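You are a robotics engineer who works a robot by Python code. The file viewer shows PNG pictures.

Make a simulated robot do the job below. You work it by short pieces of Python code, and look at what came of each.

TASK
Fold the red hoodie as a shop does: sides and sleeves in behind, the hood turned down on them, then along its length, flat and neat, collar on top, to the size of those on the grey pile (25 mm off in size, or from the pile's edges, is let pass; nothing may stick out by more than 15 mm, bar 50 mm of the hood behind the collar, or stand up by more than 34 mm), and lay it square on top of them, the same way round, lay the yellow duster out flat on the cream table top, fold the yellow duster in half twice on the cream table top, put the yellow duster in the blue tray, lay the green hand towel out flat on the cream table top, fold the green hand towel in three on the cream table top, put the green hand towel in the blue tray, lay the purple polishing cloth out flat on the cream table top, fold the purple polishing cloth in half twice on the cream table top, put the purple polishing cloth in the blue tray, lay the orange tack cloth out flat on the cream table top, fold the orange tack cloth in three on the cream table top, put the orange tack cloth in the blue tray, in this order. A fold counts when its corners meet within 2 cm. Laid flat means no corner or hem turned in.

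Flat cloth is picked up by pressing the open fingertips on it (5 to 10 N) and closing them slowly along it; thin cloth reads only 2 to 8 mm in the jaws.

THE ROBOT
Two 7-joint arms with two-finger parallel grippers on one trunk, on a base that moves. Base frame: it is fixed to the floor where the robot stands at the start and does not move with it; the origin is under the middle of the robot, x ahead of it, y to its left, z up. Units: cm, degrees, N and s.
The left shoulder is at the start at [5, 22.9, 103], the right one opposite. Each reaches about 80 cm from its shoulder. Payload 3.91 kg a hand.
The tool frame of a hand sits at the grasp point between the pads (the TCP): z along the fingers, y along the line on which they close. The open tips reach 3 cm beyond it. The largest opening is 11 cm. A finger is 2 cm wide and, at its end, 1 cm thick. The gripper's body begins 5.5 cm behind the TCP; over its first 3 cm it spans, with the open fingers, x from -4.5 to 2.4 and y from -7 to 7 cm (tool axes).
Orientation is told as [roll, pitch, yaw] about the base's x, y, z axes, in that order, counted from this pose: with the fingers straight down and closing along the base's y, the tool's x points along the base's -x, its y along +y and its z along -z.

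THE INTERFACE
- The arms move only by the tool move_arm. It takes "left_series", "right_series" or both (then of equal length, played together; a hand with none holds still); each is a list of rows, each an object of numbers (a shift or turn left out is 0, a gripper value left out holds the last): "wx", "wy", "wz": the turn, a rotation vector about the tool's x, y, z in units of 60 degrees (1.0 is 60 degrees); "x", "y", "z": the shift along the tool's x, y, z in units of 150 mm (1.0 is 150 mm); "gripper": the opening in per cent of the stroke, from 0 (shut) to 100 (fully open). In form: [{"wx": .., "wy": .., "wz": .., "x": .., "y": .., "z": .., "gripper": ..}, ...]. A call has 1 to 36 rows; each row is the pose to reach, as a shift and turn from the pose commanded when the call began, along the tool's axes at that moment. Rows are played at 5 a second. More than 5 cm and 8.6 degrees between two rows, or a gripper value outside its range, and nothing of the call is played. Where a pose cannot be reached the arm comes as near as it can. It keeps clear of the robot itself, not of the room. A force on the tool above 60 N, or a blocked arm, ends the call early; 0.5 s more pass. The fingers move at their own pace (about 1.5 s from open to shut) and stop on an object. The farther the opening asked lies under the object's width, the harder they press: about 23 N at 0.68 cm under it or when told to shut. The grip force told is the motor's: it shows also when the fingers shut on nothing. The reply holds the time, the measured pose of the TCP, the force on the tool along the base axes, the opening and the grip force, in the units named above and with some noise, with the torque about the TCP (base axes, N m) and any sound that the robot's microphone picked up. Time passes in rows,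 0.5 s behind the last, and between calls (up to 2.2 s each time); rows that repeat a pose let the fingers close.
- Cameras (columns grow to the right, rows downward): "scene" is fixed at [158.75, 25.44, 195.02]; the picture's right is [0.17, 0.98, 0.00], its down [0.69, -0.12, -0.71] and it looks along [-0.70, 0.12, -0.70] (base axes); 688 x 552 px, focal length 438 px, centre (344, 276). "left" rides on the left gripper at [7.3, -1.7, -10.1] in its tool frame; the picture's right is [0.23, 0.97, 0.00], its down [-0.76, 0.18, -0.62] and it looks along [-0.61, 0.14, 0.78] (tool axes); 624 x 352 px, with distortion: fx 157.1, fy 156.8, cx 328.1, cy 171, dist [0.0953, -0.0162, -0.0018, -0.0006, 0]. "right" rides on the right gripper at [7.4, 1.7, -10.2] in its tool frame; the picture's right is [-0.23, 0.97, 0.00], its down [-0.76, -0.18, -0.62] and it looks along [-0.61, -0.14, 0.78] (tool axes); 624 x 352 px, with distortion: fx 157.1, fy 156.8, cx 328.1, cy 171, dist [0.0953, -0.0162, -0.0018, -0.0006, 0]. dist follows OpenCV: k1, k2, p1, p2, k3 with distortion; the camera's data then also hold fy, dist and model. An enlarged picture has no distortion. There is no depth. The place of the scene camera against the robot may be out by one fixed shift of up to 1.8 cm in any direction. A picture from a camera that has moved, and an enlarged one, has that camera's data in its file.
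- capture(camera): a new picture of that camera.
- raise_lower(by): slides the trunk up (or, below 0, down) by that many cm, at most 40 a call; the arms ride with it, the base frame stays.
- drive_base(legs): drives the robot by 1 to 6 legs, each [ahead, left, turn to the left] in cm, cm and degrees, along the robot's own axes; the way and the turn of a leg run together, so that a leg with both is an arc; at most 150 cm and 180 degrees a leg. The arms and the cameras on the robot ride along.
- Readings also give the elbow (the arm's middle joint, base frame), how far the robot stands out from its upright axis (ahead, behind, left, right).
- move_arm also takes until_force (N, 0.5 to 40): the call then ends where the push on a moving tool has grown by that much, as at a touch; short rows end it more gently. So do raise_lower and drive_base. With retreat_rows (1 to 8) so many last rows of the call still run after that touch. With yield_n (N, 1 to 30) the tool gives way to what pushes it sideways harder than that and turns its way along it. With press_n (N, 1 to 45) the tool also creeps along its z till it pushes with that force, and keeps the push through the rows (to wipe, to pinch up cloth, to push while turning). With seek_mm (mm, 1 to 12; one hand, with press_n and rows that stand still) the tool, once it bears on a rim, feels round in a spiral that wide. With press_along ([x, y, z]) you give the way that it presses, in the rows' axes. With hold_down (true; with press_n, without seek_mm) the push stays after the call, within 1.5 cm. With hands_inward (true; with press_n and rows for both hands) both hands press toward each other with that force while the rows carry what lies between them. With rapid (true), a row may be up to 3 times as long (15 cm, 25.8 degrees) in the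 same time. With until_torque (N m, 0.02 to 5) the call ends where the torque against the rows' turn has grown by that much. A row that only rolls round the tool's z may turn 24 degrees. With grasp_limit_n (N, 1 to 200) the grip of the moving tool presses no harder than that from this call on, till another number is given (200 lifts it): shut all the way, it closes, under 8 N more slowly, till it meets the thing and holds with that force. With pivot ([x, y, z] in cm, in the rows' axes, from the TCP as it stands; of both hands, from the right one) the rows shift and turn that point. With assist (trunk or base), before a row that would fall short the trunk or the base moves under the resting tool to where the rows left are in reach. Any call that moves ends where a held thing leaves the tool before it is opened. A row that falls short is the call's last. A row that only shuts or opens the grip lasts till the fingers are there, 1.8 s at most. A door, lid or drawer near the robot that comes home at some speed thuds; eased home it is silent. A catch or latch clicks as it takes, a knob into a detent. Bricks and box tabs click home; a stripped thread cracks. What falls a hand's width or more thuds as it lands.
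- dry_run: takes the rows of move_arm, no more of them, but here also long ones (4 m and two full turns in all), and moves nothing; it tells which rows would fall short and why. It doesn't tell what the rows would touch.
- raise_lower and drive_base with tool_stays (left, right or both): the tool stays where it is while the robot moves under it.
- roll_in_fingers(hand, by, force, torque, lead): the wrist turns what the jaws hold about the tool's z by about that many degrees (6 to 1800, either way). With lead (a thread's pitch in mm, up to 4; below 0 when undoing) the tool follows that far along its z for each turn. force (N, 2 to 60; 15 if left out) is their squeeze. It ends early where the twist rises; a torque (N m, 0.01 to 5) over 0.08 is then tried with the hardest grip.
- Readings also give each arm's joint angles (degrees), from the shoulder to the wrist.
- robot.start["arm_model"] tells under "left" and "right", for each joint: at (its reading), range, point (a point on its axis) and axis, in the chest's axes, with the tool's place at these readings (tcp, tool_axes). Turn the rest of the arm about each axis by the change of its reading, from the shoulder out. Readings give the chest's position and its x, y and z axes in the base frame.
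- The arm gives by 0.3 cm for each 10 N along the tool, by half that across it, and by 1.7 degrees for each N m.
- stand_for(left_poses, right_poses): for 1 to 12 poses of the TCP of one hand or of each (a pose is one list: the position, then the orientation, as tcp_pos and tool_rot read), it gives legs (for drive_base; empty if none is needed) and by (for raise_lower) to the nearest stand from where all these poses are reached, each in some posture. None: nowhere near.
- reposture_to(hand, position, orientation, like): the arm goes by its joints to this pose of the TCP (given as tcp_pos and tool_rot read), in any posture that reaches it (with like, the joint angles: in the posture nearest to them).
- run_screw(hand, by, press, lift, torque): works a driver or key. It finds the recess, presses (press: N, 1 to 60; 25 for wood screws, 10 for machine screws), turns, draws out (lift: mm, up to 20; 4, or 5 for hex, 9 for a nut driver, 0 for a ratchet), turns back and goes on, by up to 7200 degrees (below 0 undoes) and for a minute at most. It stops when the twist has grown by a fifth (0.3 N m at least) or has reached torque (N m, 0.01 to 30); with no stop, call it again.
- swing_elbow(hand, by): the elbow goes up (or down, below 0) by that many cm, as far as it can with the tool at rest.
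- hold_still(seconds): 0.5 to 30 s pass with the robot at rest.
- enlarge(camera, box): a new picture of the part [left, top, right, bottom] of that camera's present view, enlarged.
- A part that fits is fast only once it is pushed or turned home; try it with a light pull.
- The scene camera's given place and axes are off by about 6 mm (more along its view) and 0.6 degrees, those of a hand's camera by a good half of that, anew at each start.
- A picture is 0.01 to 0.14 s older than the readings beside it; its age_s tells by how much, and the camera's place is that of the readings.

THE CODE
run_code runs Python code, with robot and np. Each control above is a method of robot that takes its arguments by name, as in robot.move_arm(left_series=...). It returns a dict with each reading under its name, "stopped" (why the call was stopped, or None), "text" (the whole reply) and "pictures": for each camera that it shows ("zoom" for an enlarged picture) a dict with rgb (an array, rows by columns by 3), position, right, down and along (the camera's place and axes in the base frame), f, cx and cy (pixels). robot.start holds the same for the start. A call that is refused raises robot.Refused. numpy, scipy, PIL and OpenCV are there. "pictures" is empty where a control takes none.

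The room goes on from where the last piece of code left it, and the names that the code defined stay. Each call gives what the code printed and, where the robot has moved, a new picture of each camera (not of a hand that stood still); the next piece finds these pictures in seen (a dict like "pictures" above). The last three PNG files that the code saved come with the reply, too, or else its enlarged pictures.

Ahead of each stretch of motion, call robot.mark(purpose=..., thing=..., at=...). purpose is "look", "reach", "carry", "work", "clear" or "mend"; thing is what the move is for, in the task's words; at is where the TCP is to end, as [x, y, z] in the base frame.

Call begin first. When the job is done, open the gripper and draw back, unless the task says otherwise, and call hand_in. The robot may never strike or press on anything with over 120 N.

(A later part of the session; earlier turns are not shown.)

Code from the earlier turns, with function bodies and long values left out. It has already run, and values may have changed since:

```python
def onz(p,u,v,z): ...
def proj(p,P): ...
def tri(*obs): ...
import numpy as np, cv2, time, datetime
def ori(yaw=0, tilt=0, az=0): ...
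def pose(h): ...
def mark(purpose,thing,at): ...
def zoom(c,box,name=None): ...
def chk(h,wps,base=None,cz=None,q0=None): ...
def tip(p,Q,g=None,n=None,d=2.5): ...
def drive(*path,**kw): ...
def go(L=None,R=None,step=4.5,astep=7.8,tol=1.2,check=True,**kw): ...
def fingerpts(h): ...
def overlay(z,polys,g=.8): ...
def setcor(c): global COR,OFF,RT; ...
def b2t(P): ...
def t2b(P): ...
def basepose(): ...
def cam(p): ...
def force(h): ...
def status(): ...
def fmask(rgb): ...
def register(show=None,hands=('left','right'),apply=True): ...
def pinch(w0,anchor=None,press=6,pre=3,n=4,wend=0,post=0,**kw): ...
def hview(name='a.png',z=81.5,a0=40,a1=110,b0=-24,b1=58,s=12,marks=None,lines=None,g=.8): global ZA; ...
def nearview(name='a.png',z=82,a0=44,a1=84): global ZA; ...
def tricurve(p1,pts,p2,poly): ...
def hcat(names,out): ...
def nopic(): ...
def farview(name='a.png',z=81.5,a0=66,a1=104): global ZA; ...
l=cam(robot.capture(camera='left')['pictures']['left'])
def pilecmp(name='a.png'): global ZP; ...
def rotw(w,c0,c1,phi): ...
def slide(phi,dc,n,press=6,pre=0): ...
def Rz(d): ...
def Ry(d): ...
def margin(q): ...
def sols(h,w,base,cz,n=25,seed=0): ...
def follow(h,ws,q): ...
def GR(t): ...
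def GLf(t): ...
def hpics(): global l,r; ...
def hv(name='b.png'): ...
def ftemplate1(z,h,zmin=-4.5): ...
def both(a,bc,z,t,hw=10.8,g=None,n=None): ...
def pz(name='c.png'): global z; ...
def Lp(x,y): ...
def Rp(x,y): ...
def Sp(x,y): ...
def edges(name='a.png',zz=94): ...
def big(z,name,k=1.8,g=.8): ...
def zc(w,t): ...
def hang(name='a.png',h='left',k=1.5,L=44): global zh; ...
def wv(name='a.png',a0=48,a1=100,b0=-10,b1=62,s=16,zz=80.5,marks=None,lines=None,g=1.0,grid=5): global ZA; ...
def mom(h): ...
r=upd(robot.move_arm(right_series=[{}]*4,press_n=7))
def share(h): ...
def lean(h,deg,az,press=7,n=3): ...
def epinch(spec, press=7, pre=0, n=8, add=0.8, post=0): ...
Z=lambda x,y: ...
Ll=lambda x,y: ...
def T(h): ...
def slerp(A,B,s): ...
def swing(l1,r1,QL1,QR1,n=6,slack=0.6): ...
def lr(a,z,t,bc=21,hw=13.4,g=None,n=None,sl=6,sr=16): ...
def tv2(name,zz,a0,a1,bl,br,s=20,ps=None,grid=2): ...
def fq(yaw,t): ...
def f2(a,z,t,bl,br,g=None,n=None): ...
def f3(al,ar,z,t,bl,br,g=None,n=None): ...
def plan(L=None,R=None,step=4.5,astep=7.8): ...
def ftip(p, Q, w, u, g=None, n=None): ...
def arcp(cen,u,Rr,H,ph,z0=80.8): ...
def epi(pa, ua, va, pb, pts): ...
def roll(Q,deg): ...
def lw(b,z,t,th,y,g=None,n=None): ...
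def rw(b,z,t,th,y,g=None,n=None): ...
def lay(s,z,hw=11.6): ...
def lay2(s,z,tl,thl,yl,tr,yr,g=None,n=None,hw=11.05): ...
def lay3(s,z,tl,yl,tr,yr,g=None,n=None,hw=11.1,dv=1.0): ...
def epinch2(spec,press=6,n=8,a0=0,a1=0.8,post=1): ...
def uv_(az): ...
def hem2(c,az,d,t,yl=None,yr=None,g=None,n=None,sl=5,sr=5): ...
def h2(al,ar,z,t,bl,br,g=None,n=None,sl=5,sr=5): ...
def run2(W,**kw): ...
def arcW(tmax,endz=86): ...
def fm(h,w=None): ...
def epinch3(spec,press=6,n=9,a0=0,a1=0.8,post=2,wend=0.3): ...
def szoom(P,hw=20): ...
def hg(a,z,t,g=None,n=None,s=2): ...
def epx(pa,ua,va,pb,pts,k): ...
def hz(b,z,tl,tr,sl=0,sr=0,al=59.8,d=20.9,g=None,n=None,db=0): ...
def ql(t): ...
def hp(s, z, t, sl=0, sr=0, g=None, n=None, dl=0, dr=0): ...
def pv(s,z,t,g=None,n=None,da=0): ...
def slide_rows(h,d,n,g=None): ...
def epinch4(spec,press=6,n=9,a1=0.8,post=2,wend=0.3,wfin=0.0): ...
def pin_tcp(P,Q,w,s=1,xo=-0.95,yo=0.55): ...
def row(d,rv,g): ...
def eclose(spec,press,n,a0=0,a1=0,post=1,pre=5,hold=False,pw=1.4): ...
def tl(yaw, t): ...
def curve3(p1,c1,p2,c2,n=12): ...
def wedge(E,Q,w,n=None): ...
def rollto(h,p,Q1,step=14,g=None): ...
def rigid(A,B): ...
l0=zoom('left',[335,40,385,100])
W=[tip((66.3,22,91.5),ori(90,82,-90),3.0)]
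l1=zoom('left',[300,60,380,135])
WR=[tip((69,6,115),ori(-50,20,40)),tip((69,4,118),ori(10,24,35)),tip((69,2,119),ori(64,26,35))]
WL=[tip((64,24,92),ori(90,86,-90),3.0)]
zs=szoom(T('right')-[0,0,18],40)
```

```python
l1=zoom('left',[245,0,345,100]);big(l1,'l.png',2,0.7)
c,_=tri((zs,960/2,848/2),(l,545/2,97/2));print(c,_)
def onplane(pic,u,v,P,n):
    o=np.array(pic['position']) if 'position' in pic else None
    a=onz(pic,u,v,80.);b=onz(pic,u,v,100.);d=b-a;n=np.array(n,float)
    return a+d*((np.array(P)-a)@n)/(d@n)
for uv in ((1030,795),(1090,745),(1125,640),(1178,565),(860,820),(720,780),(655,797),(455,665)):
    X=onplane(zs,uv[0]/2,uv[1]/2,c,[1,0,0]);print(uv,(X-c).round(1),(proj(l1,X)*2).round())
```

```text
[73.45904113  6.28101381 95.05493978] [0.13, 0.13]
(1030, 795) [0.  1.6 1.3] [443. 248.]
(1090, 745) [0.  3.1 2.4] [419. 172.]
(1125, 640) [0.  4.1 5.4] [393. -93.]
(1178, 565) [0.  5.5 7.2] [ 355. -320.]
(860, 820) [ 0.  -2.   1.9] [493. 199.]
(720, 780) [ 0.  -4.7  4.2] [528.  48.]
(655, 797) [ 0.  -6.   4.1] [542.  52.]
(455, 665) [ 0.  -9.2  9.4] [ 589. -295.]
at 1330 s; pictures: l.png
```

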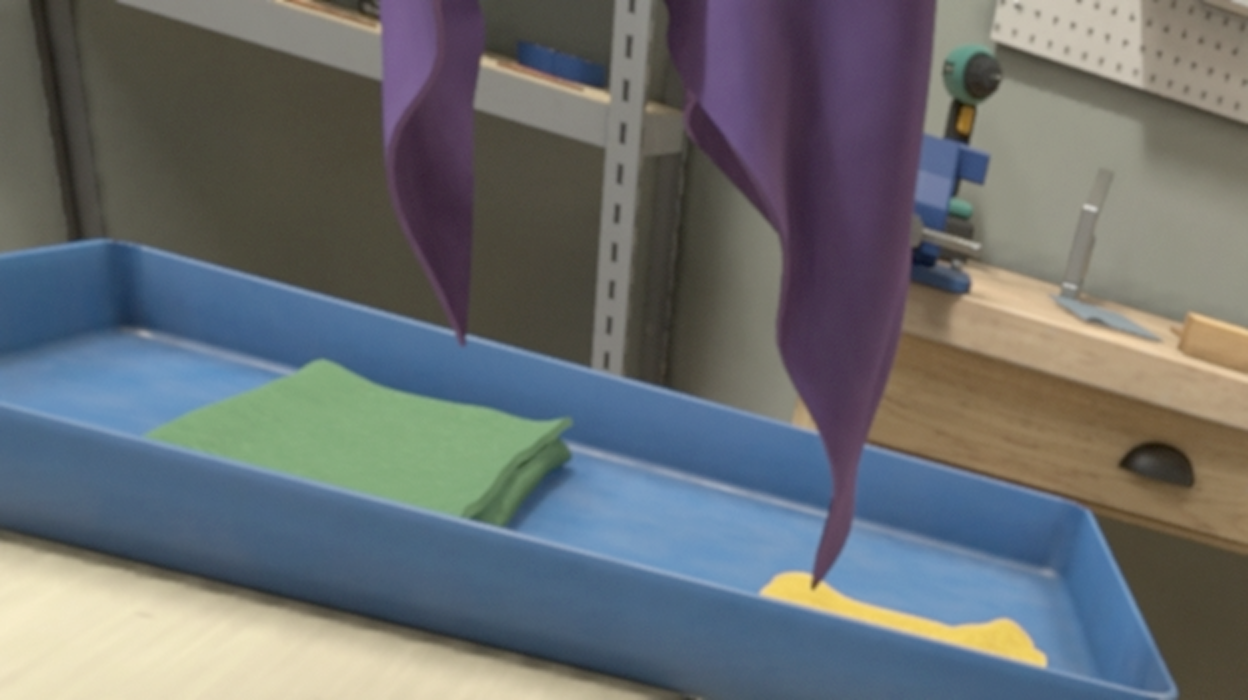

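```python
QL=ori(90,108,-90)
pg=np.array([73.6,5.9,96.3])
W=[tip(pg-QL[:,2]*6,QL,3.2),tip(pg,QL,3.2)]
chk('left',W)
mark('mend','purple polishing cloth',W[-1][0])
go(L=W[:1]);hpics();l2=zoom('left',[280,70,380,160]);big(l2,'l.png',2,0.7)
status()
print(proj(l2,c)*2)
```

```text
l [74. 14. 94.] [  40   41  -68   81    0   60 -124] err 0.0 elbow [51. 49. 98.]
l [74.  8. 96.] [  43   35  -69   84   -1   51 -123] err 0.0 elbow [53. 47. 97.]
L tip [73.9 11.2 94.5] z [-0.01 -0.95  0.31] y [-1.    0.01  0.  ] w 3.18 F [-0.1 -0.6  0.2] q [42, 40, -69, 80, 0, 60, -123]
R tip [ 69.    2.1 119.1] z [ 0.36  0.24 -0.9 ] y [-0.85  0.47 -0.21] w 1.11 F [ 0.2 -1.1  0.6] q [103, 29, -61, 109, -86, 101, -164]
base [27.6  8.8 -2.6] chest 116.32 t 1331.4 | 14:51
[612.68616284 497.14306933]
at 1332 s; pictures: scene, left, l.png
```

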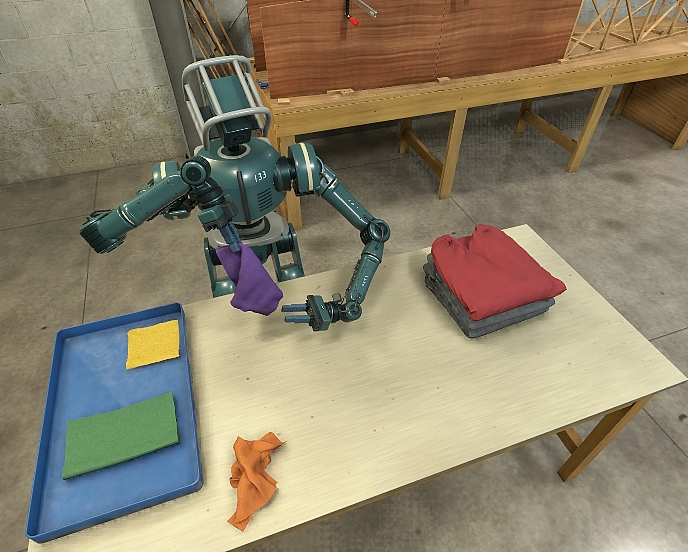

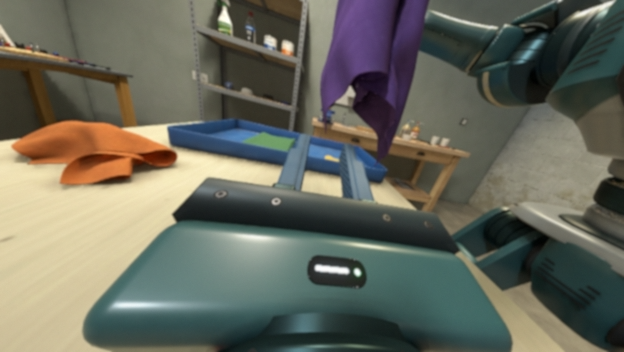

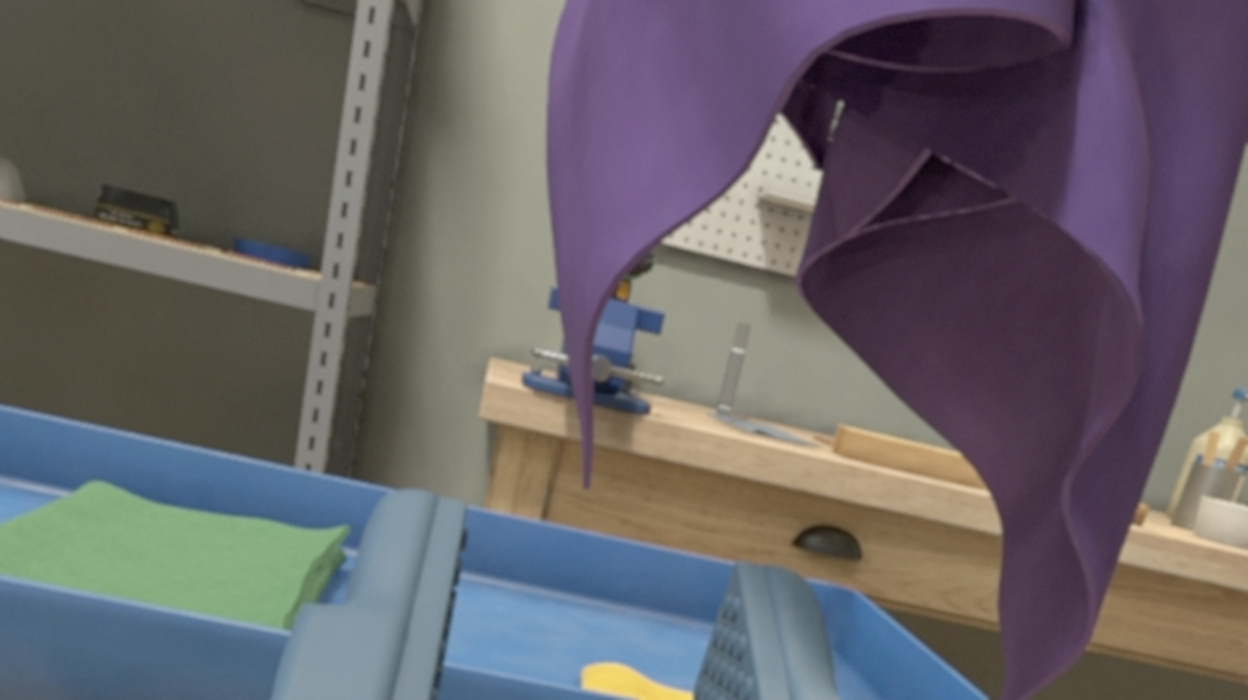

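```python
c2=tri((l1,463/2,345/2),(l2,586/2,487/2));c3=tri((zs,960/2,848/2),(l2,586/2,487/2));print(c2,c3)
c_=c3[0]
pg=c_+[0.1,-0.45,1.25]
go(L=[tip(pg,QL,3.2),(None,None,0,7)],step=2)
status();hpics();l2=zoom('left',[280,70,380,180]);big(l2,'l.png',2,0.7)
z=szoom(pg,20);big(z,'s.png',1,0.8)
```

```text
(array([73.76524739,  5.40324534, 94.78096637]), [0.23, 0.23]) (array([73.72480098,  6.23017864, 95.24625236]), [0.2, 0.2])
L tip [73.9  5.9 96.5] z [ 0.   -0.95  0.31] y [-1.  0.  0.] w 0.19 F [0.7 0.1 0.3] q [44, 35, -70, 83, 0, 52, -123]
R tip [ 69.    2.1 119.1] z [ 0.36  0.24 -0.9 ] y [-0.85  0.47 -0.21] w 1.11 F [ 0.3 -0.1 -1. ] q [103, 29, -61, 109, -86, 101, -164]
base [27.6  8.8 -2.6] chest 116.34 t 1334.5 | 14:51
at 1335 s; pictures: scene, left, l.png, s.png
```

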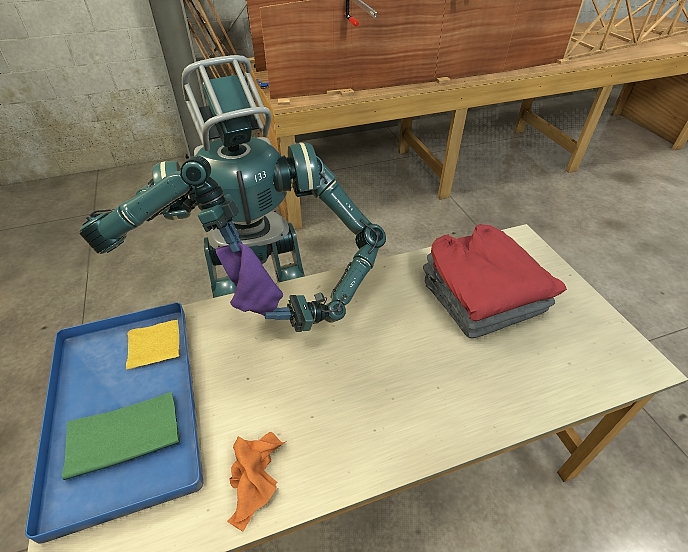

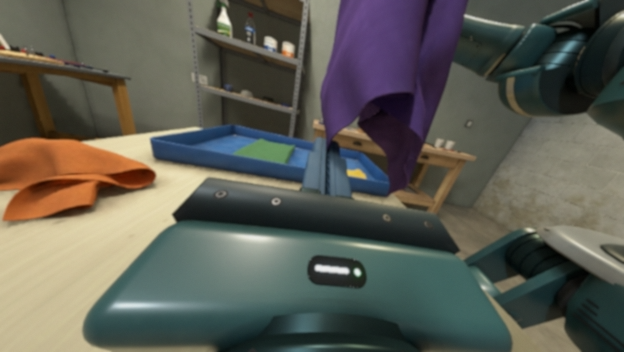

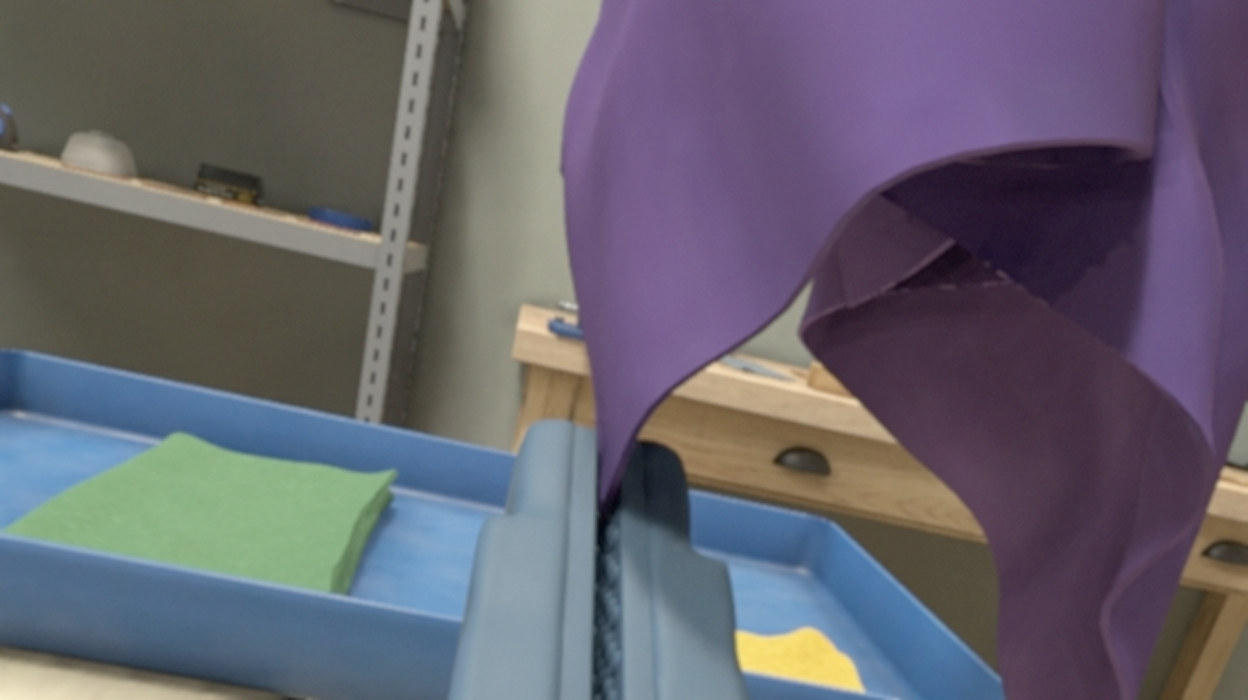

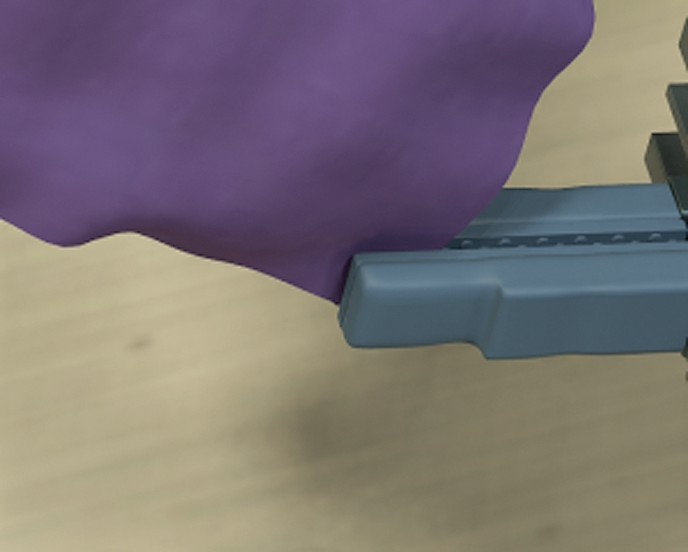

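```python
mark('mend','purple polishing cloth',[67,13,128])
WL=[tip((73,14,103),ori(90,70,-90)),tip((70,17,114),ori(90,38,-80)),tip((68,14,123),ori(90,28,-50)),tip((68,13,127),ori(90,28,-30))]
WR=[tip((68,-1,113),ori(30,30,55)),tip((68,-2,106),ori(-5,38,75)),tip((68,-6,104),ori(-35,46,85),3.5),tip((67,-13,98),ori(-70,62,90),3.2)]
chk('left',WL);chk('right',WR+[tip((67,-8,90),ori(-90,82,90))])
go(L=WL,R=WR,astep=8.2)
status();hpics()
big(r,'r.png',2,0.8)
zs=szoom(T('left')-[0,0,24],62);big(zs,'s.png',2,0.7)
```

```text
l [ 73.  16. 104.] [ 80  59 -88 107 -32  41 -74] err 0.0 elbow [ 53.  56. 113.]
l [ 70.  19. 116.] [115  56 -92 113 -57  65 -29] err 0.0 elbow [ 52.  55. 124.]
l [ 67.  15. 125.] [133  40 -91 108 -61  79 -15] err 0.0 elbow [ 53.  49. 133.]
l [ 67.  14. 129.] [140  33 -91 103 -63  85 -14] err 0.0 elbow [ 52.  46. 137.]
r [ 67.  -2. 115.] [  91   44  -59  120  -84   88 -134] err 0.0 elbow [ 55. -35. 118.]
r [ 68.  -3. 108.] [  76   54  -61  121  -80   73 -111] err 0.0 elbow [ 50. -39. 113.]
r [ 68.  -8. 106.] [ 69  63 -60 116 -66  67 -99] err 0.0 elbow [ 46. -42. 112.]
r [ 67. -15.  99.] [  54   73  -63  105  -40   64 -101] err 0.0 elbow [ 40. -44. 111.]
r [ 67. -10.  90.] [  38   61  -64   93  -24   61 -108] err 0.0 elbow [ 41. -41. 104.]
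L tip [ 67.6  13.  127.1] z [ 0.41 -0.23 -0.88] y [-0.91 -0.05 -0.41] w 0.19 F [ 0.1 -0.3 -0.7] q [150, 32, -103, 103, -56, 78, -18]
R tip [ 67.1 -13.1  97.8] z [-0.01  0.89 -0.46] y [0.94 0.17 0.3 ] w 3.22 F [-0.4  0.3 -0.2] q [51, 72, -59, 104, -42, 65, -100]
base [27.6  8.8 -2.6] chest 116.18 t 1339.1 | 14:52
at 1341 s; pictures: scene, right, left, r.png, s.png
```

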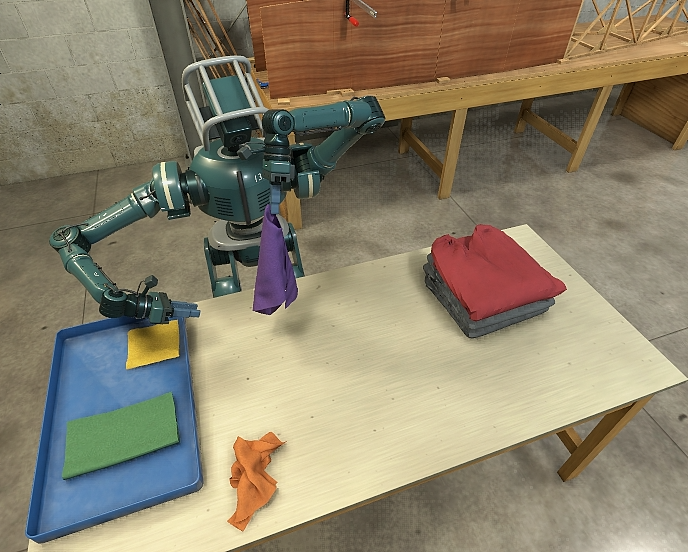

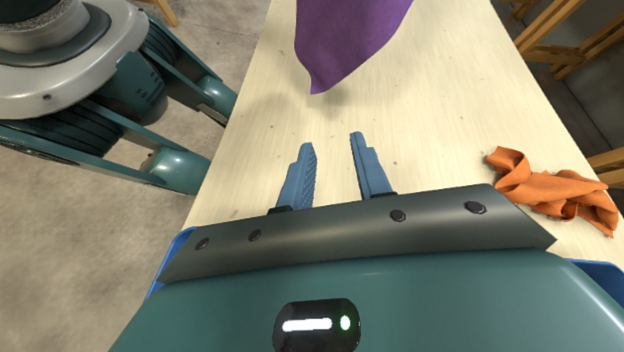

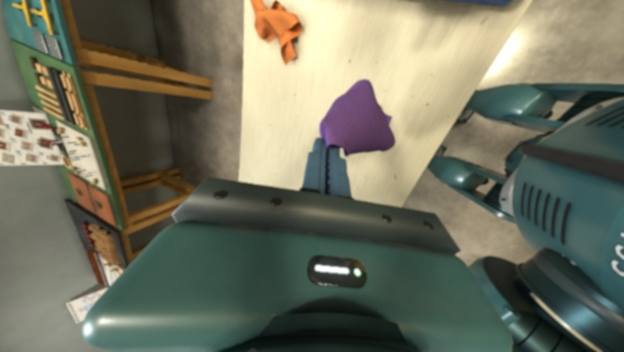

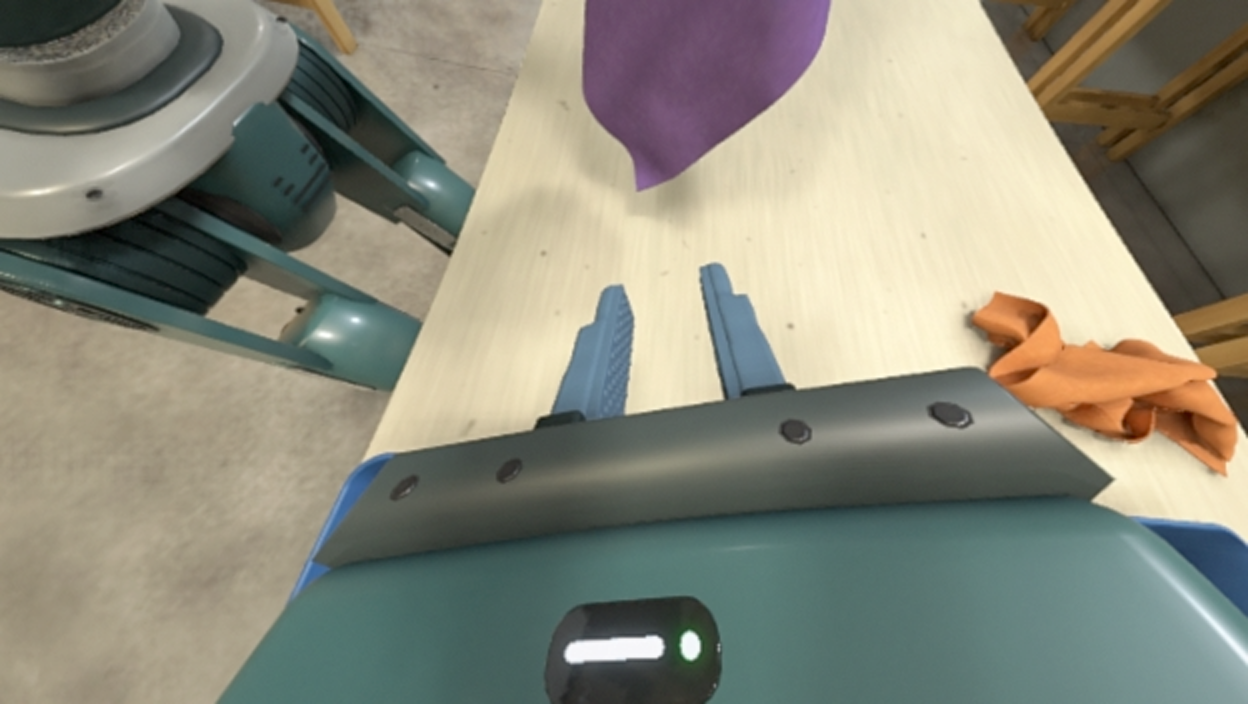

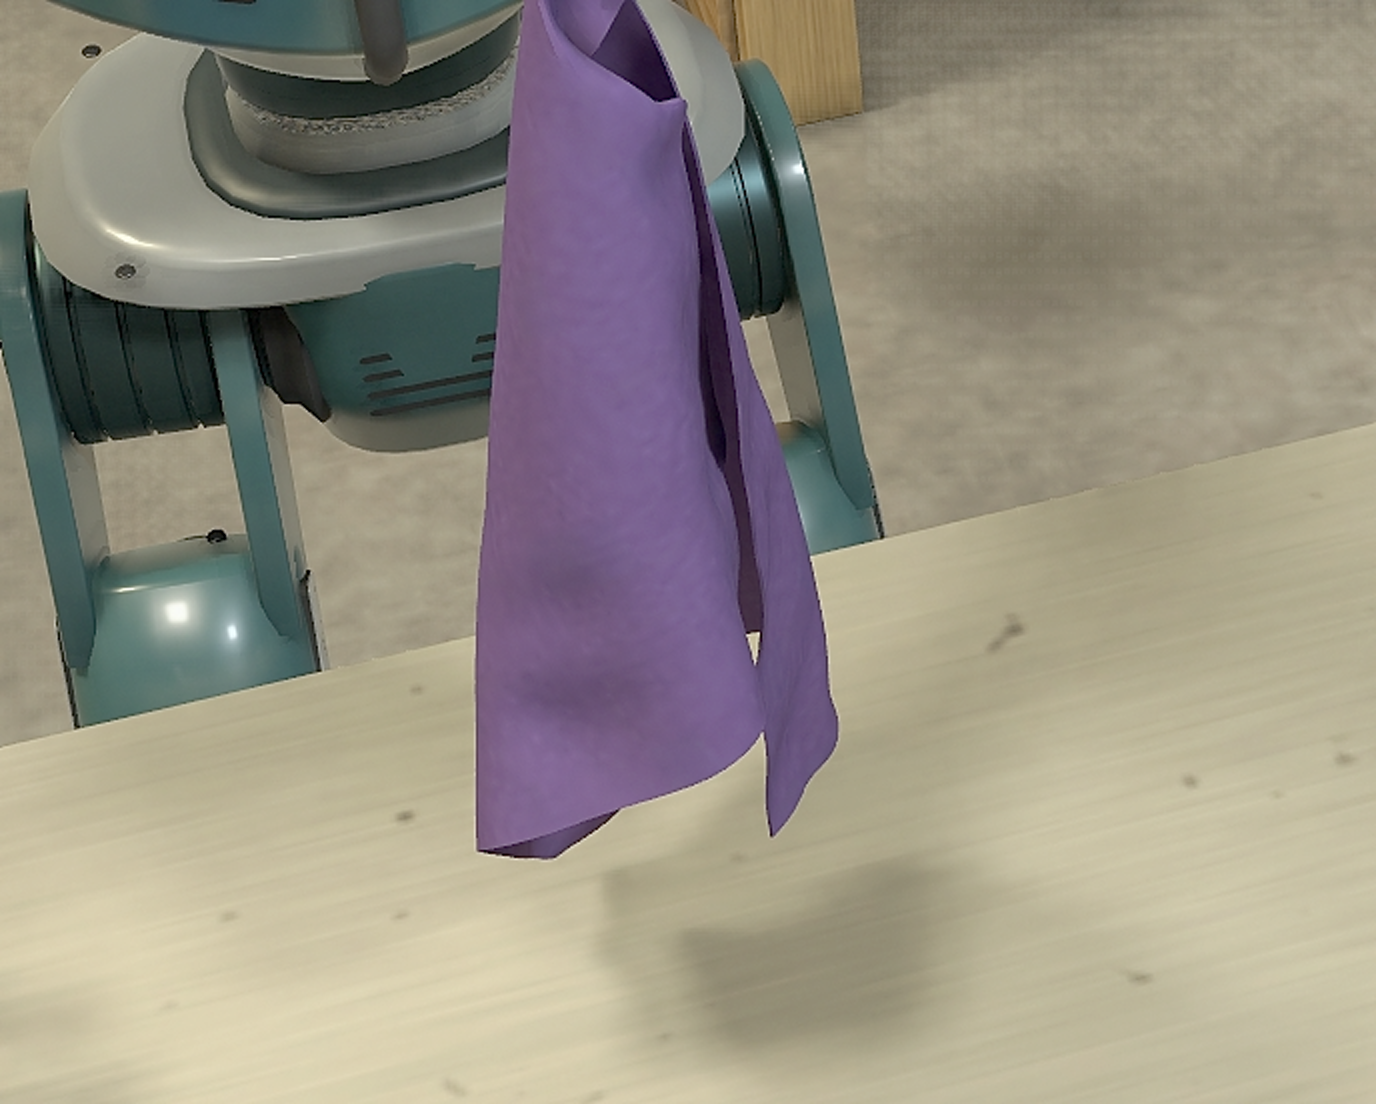

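```python
t0=T('left')
for uv in ((553,858),(772,836),(478,851),(835,735),(755,632)):
    t_=tri((zs,uv[0]/2,uv[1]/2),(r,640/2,190/2));print(uv,t_[0].round(1),t_[1],np.linalg.norm(t_[0]-t0).round(1))
    print('   ',[(onz(zs,uv[0]/2,uv[1]/2,zz).round(1).tolist(),np.linalg.norm(onz(zs,uv[0]/2,uv[1]/2,zz)-t0).round(1)) for zz in(82,86,90,95,100)])
zl=zoom('left',[305,65,415,175]);big(zl,'l.png',2,0.7)
zs1=szoom(T('left')-[0,0,8],36);big(zs1,'s.png',1,0.7)
```

```text
(553, 858) [65.   6.7 86.8] [0.24, 0.24] 40.9
    [([60.5, 7.2, 82.0], np.float64(46.1)), ([64.0, 6.9, 86.0], np.float64(41.8)), ([67.6, 6.7, 90.0], np.float64(37.7)), ([72.0, 6.4, 95.0], np.float64(33.1)), ([76.5, 6.1, 100.0], np.float64(29.4))]
(772, 836) [63.9 14.4 81.7] [1.75, 1.75] 45.6
    [([62.1, 15.3, 82.0], np.float64(45.5)), ([65.6, 14.8, 86.0], np.float64(41.2)), ([69.1, 14.3, 90.0], np.float64(37.2)), ([73.5, 13.6, 95.0], np.float64(32.7)), ([77.8, 12.9, 100.0], np.float64(29.0))]
(478, 851) [65.2  4.3 88.7] [0.0, 0.0] 39.5
    [([59.2, 4.5, 82.0], np.float64(46.7)), ([62.8, 4.4, 86.0], np.float64(42.3)), ([66.4, 4.2, 90.0], np.float64(38.2)), ([70.9, 4.0, 95.0], np.float64(33.5)), ([75.4, 3.8, 100.0], np.float64(29.7))]
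(835, 735) [62.6 16.5 82.3] [3.94, 3.94] 45.3
    [([57.8, 19.0, 82.0], np.float64(46.6)), ([61.5, 18.3, 86.0], np.float64(41.9)), ([65.1, 17.6, 90.0], np.float64(37.5)), ([69.7, 16.8, 95.0], np.float64(32.4)), ([74.2, 16.0, 100.0], np.float64(28.1))]
(755, 632) [62.  13.3 86.6] [5.32, 5.32] 40.9
    [([51.3, 17.4, 82.0], np.float64(48.2)), ([55.2, 16.8, 86.0], np.float64(43.1)), ([59.1, 16.1, 90.0], np.float64(38.2)), ([63.9, 15.4, 95.0], np.float64(32.4)), ([68.8, 14.6, 100.0], np.float64(27.2))]
at 1345 s; pictures: l.png, s.png
```

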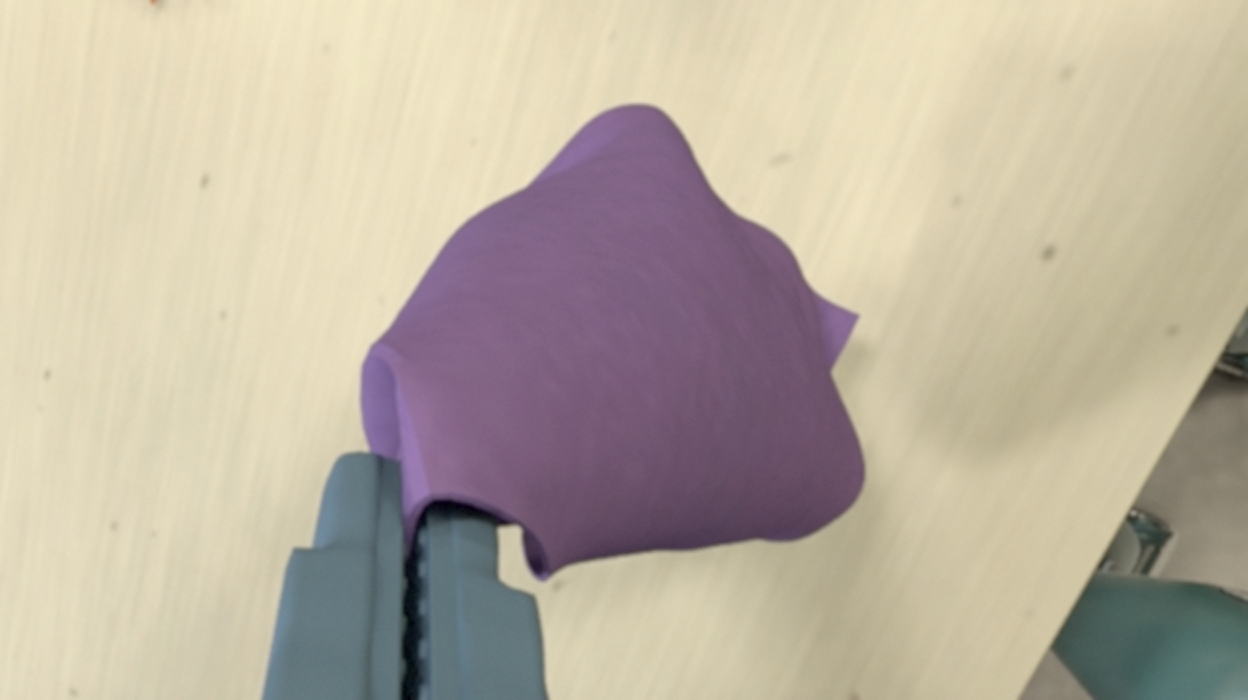

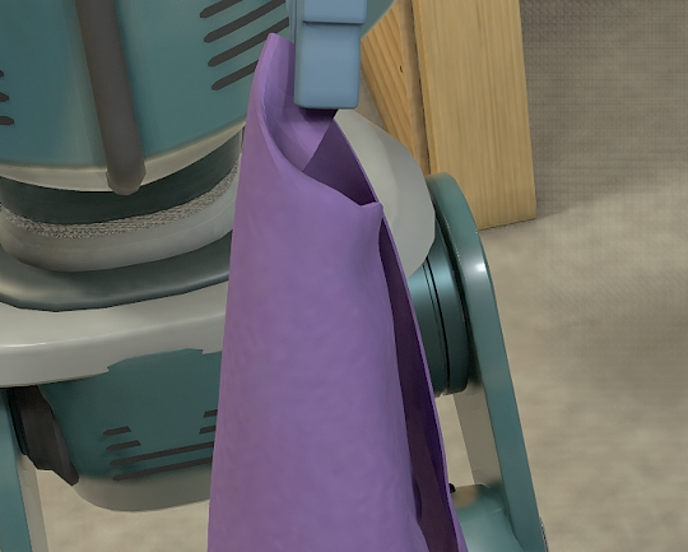

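```python
for uv in ((553,858),(772,836),(755,632),(835,735)):
    t_=tri((zs,uv[0]/2,uv[1]/2),(zl,858/2,315/2));print(uv,t_[0].round(1),t_[1],np.linalg.norm(t_[0]-t0).round(1))
z=szoom(T('left')-[0,0,3],15);big(z,'s.png',1,0.6)
zs2=szoom([68,12,97],30);big(zs2,'s2.png',2,0.55)
zr=zoom('right',[280,0,420,110]);big(zr,'r.png',2,0.7)
```

```text
(553, 858) [62.4  7.5 84.1] [0.42, 0.42] 43.7
(772, 836) [63.1 11.5 83.9] [3.68, 3.68] 43.5
(755, 632) [63.3 11.7 95.2] [3.72, 3.72] 32.3
(835, 735) [63.6 12.9 89.5] [5.0, 5.0] 37.8
at 1345 s; pictures: s.png, s2.png, r.png
```

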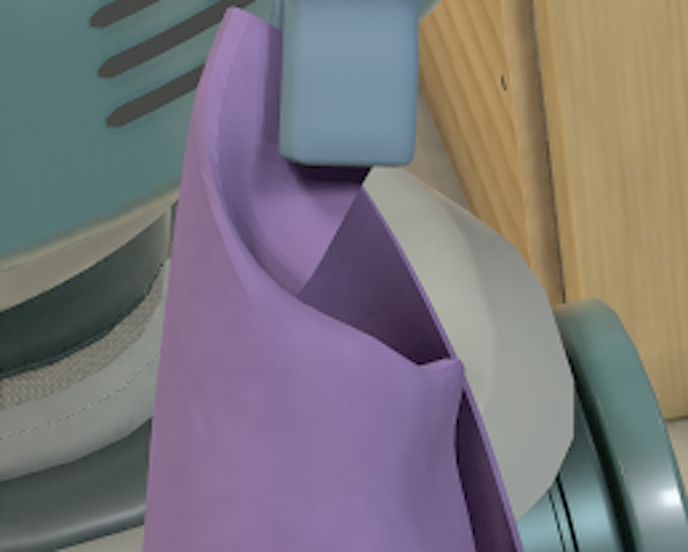

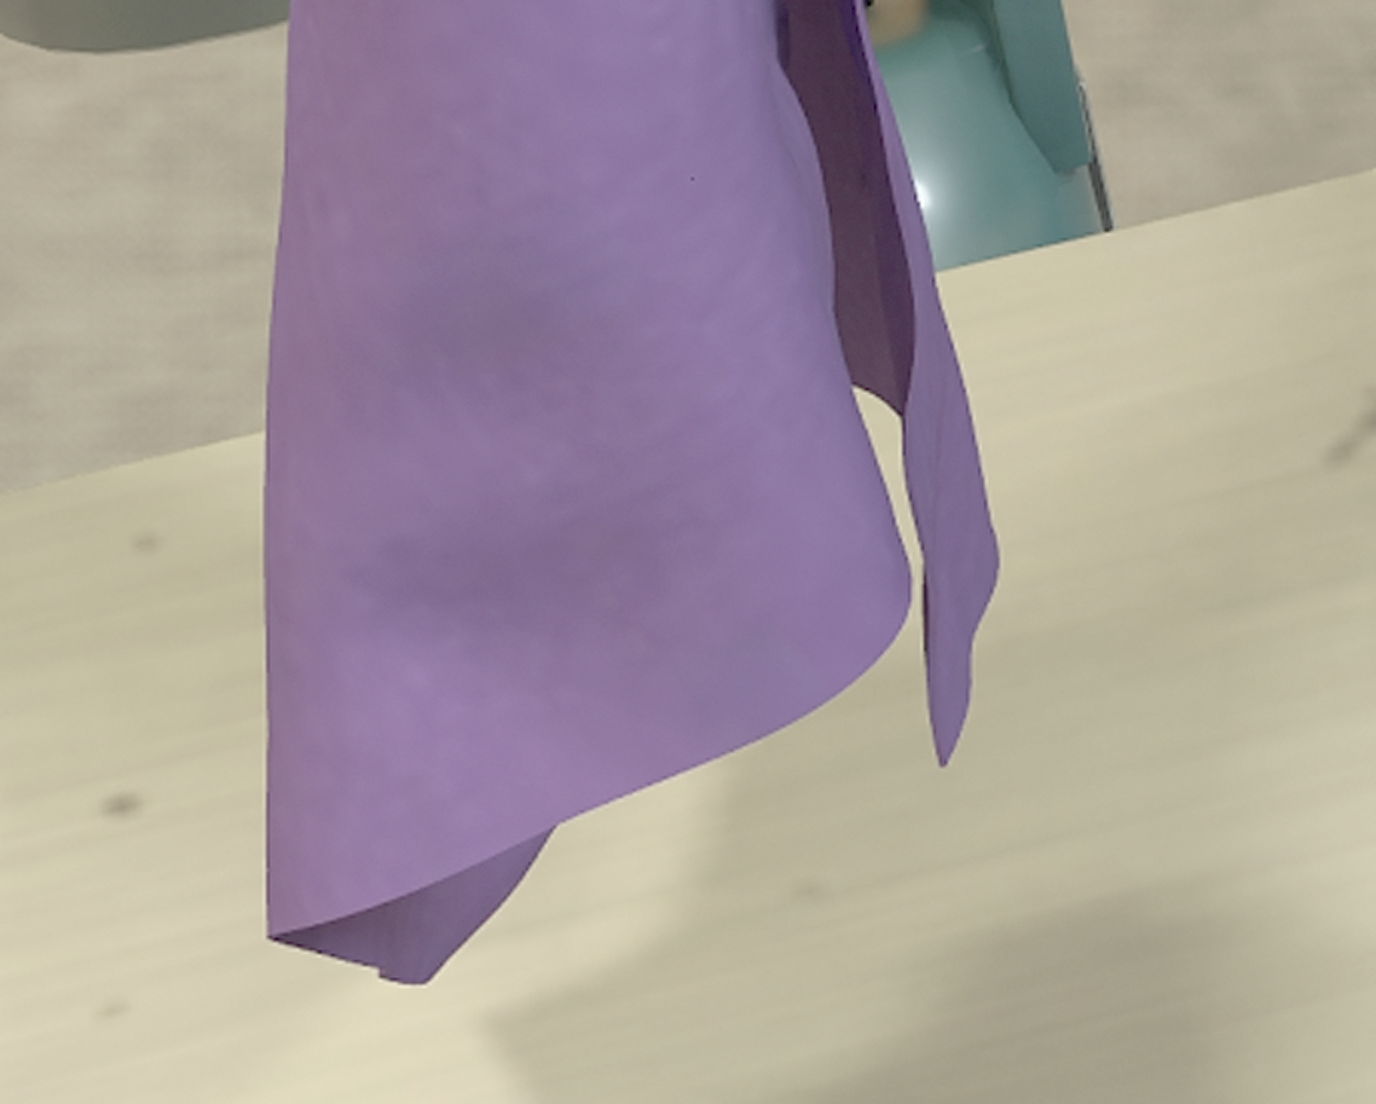

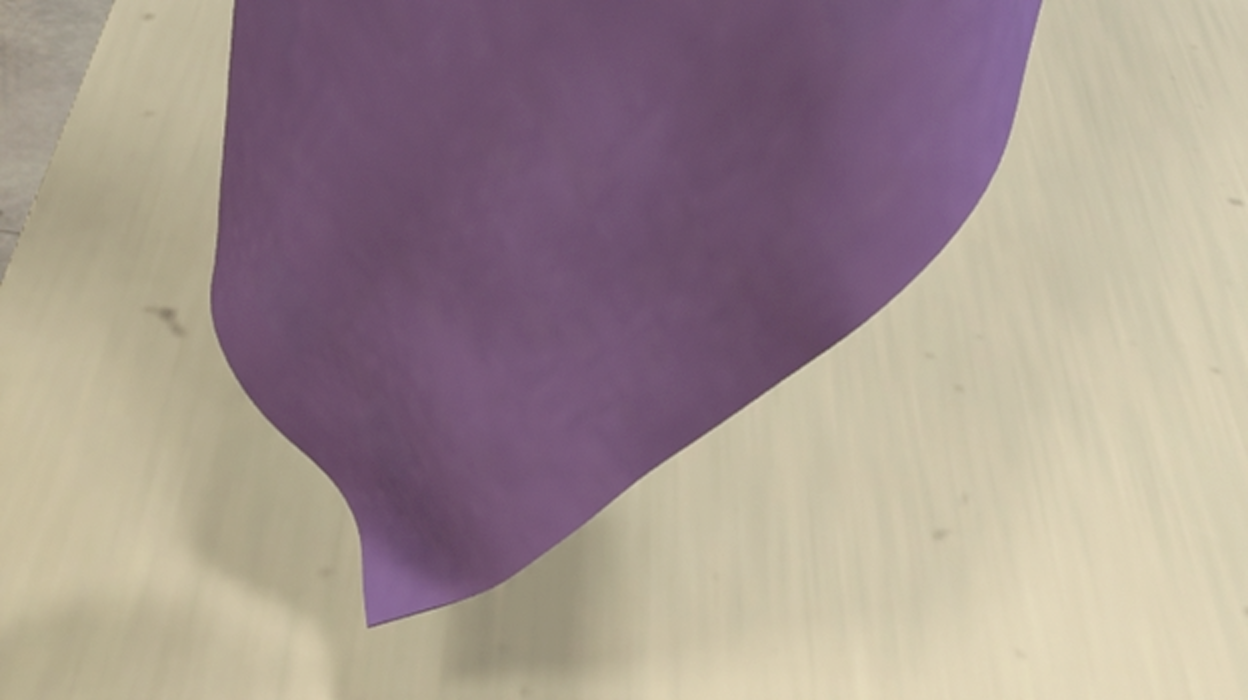

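```python
WL=[tip((68,12,127.5),Rz(-50)@ori(90,24,10)),tip((68,11,128),Rz(-95)@ori(90,26,65))]
WR=[tip((69,-7,93),ori(-90,80,90),3.2)]
chk('left',WL)
go(L=WL,R=WR,astep=8)
status();hpics()
big(r,'r.png',2,0.8)
zs=szoom(T('left')-[0,0,28],50);big(zs,'s.png',2,0.7)
```

```text
l [ 67.  13. 130.] [141  30 -94  96 -56  85 -68] err 0.0 elbow [ 52.  45. 138.]
l [ 67.  12. 130.] [ 139   28  -89   97  -62   89 -108] err 0.0 elbow [ 53.  43. 137.]
L tip [ 68.   11.1 127.9] z [ 0.37 -0.22 -0.9 ] y [ 0.12  0.97 -0.19] w 0.19 F [ 0.7  0.3 -0.5] q [137, 28, -88, 97, -63, 89, -108]
R tip [68.8 -6.8 93.1] z [ 0.    0.98 -0.18] y [ 1. -0.  0.] w 3.22 F [ 0.5  0.1 -0.5] q [42, 60, -62, 95, -28, 59, -99]
base [27.6  8.8 -2.6] chest 116.23 t 1348.1 | 14:53
at 1350 s; pictures: scene, right, left, r.png, s.png
```

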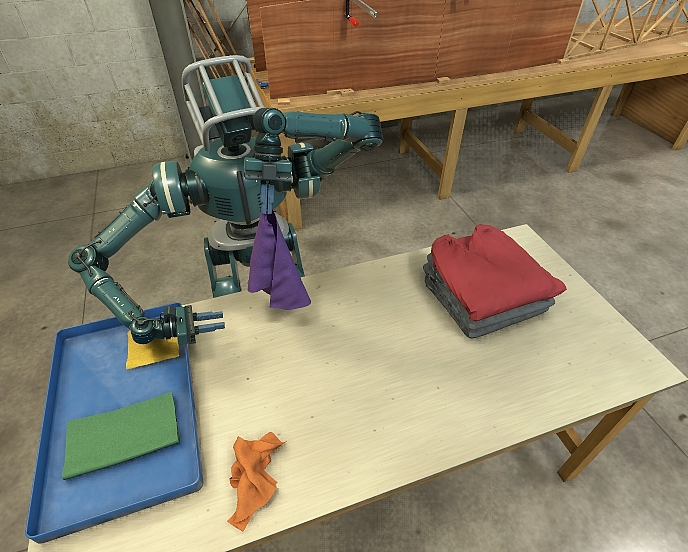

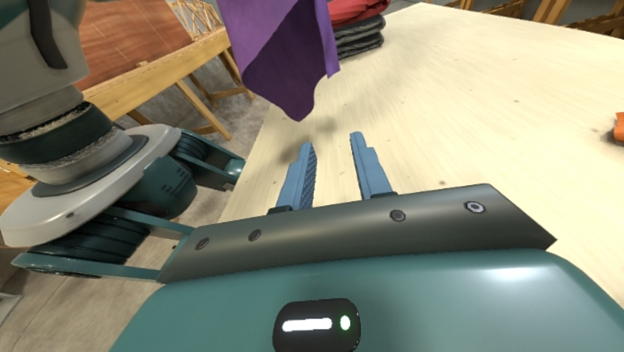

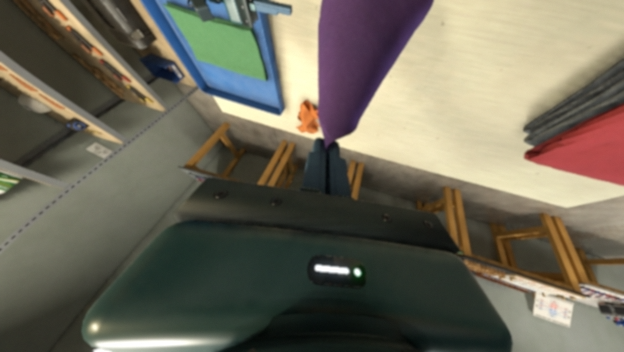

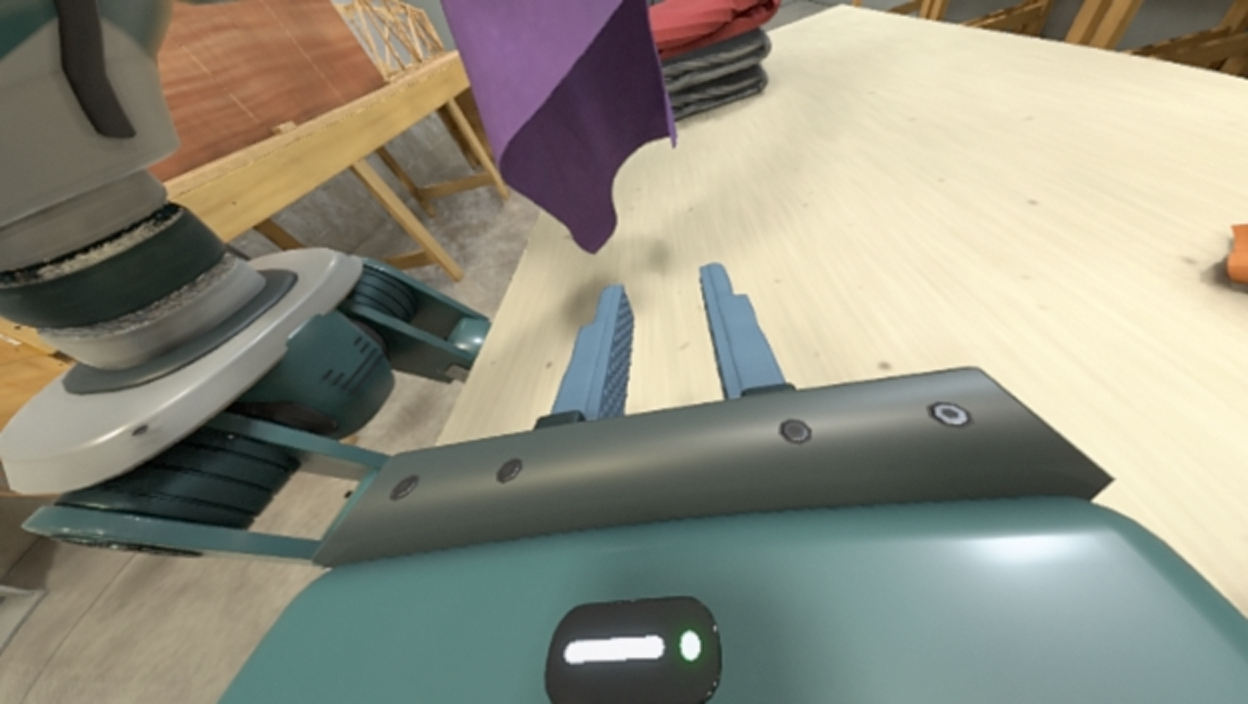

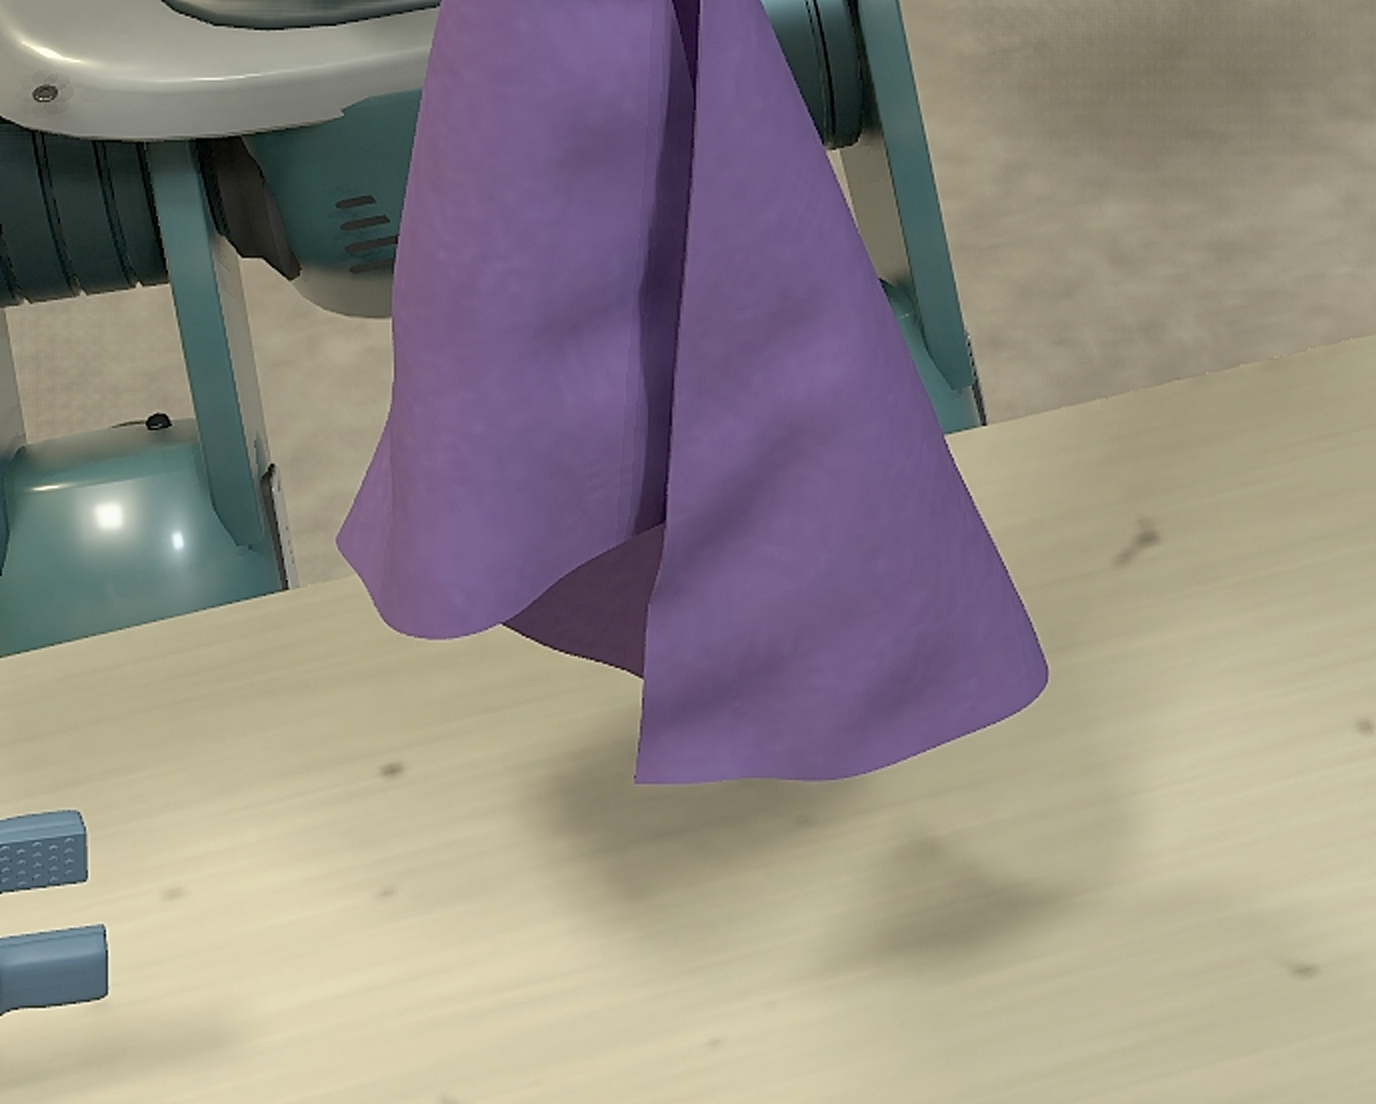

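```python
hpics();t0=T('left')
zs=szoom(T('left')-[0,0,34],30);big(zs,'s.png',1,0.7)
zr=zoom('right',[270,10,380,130]);big(zr,'r.png',1,0.7)
```

```text
at 1353 s; pictures: s.png, r.png
```

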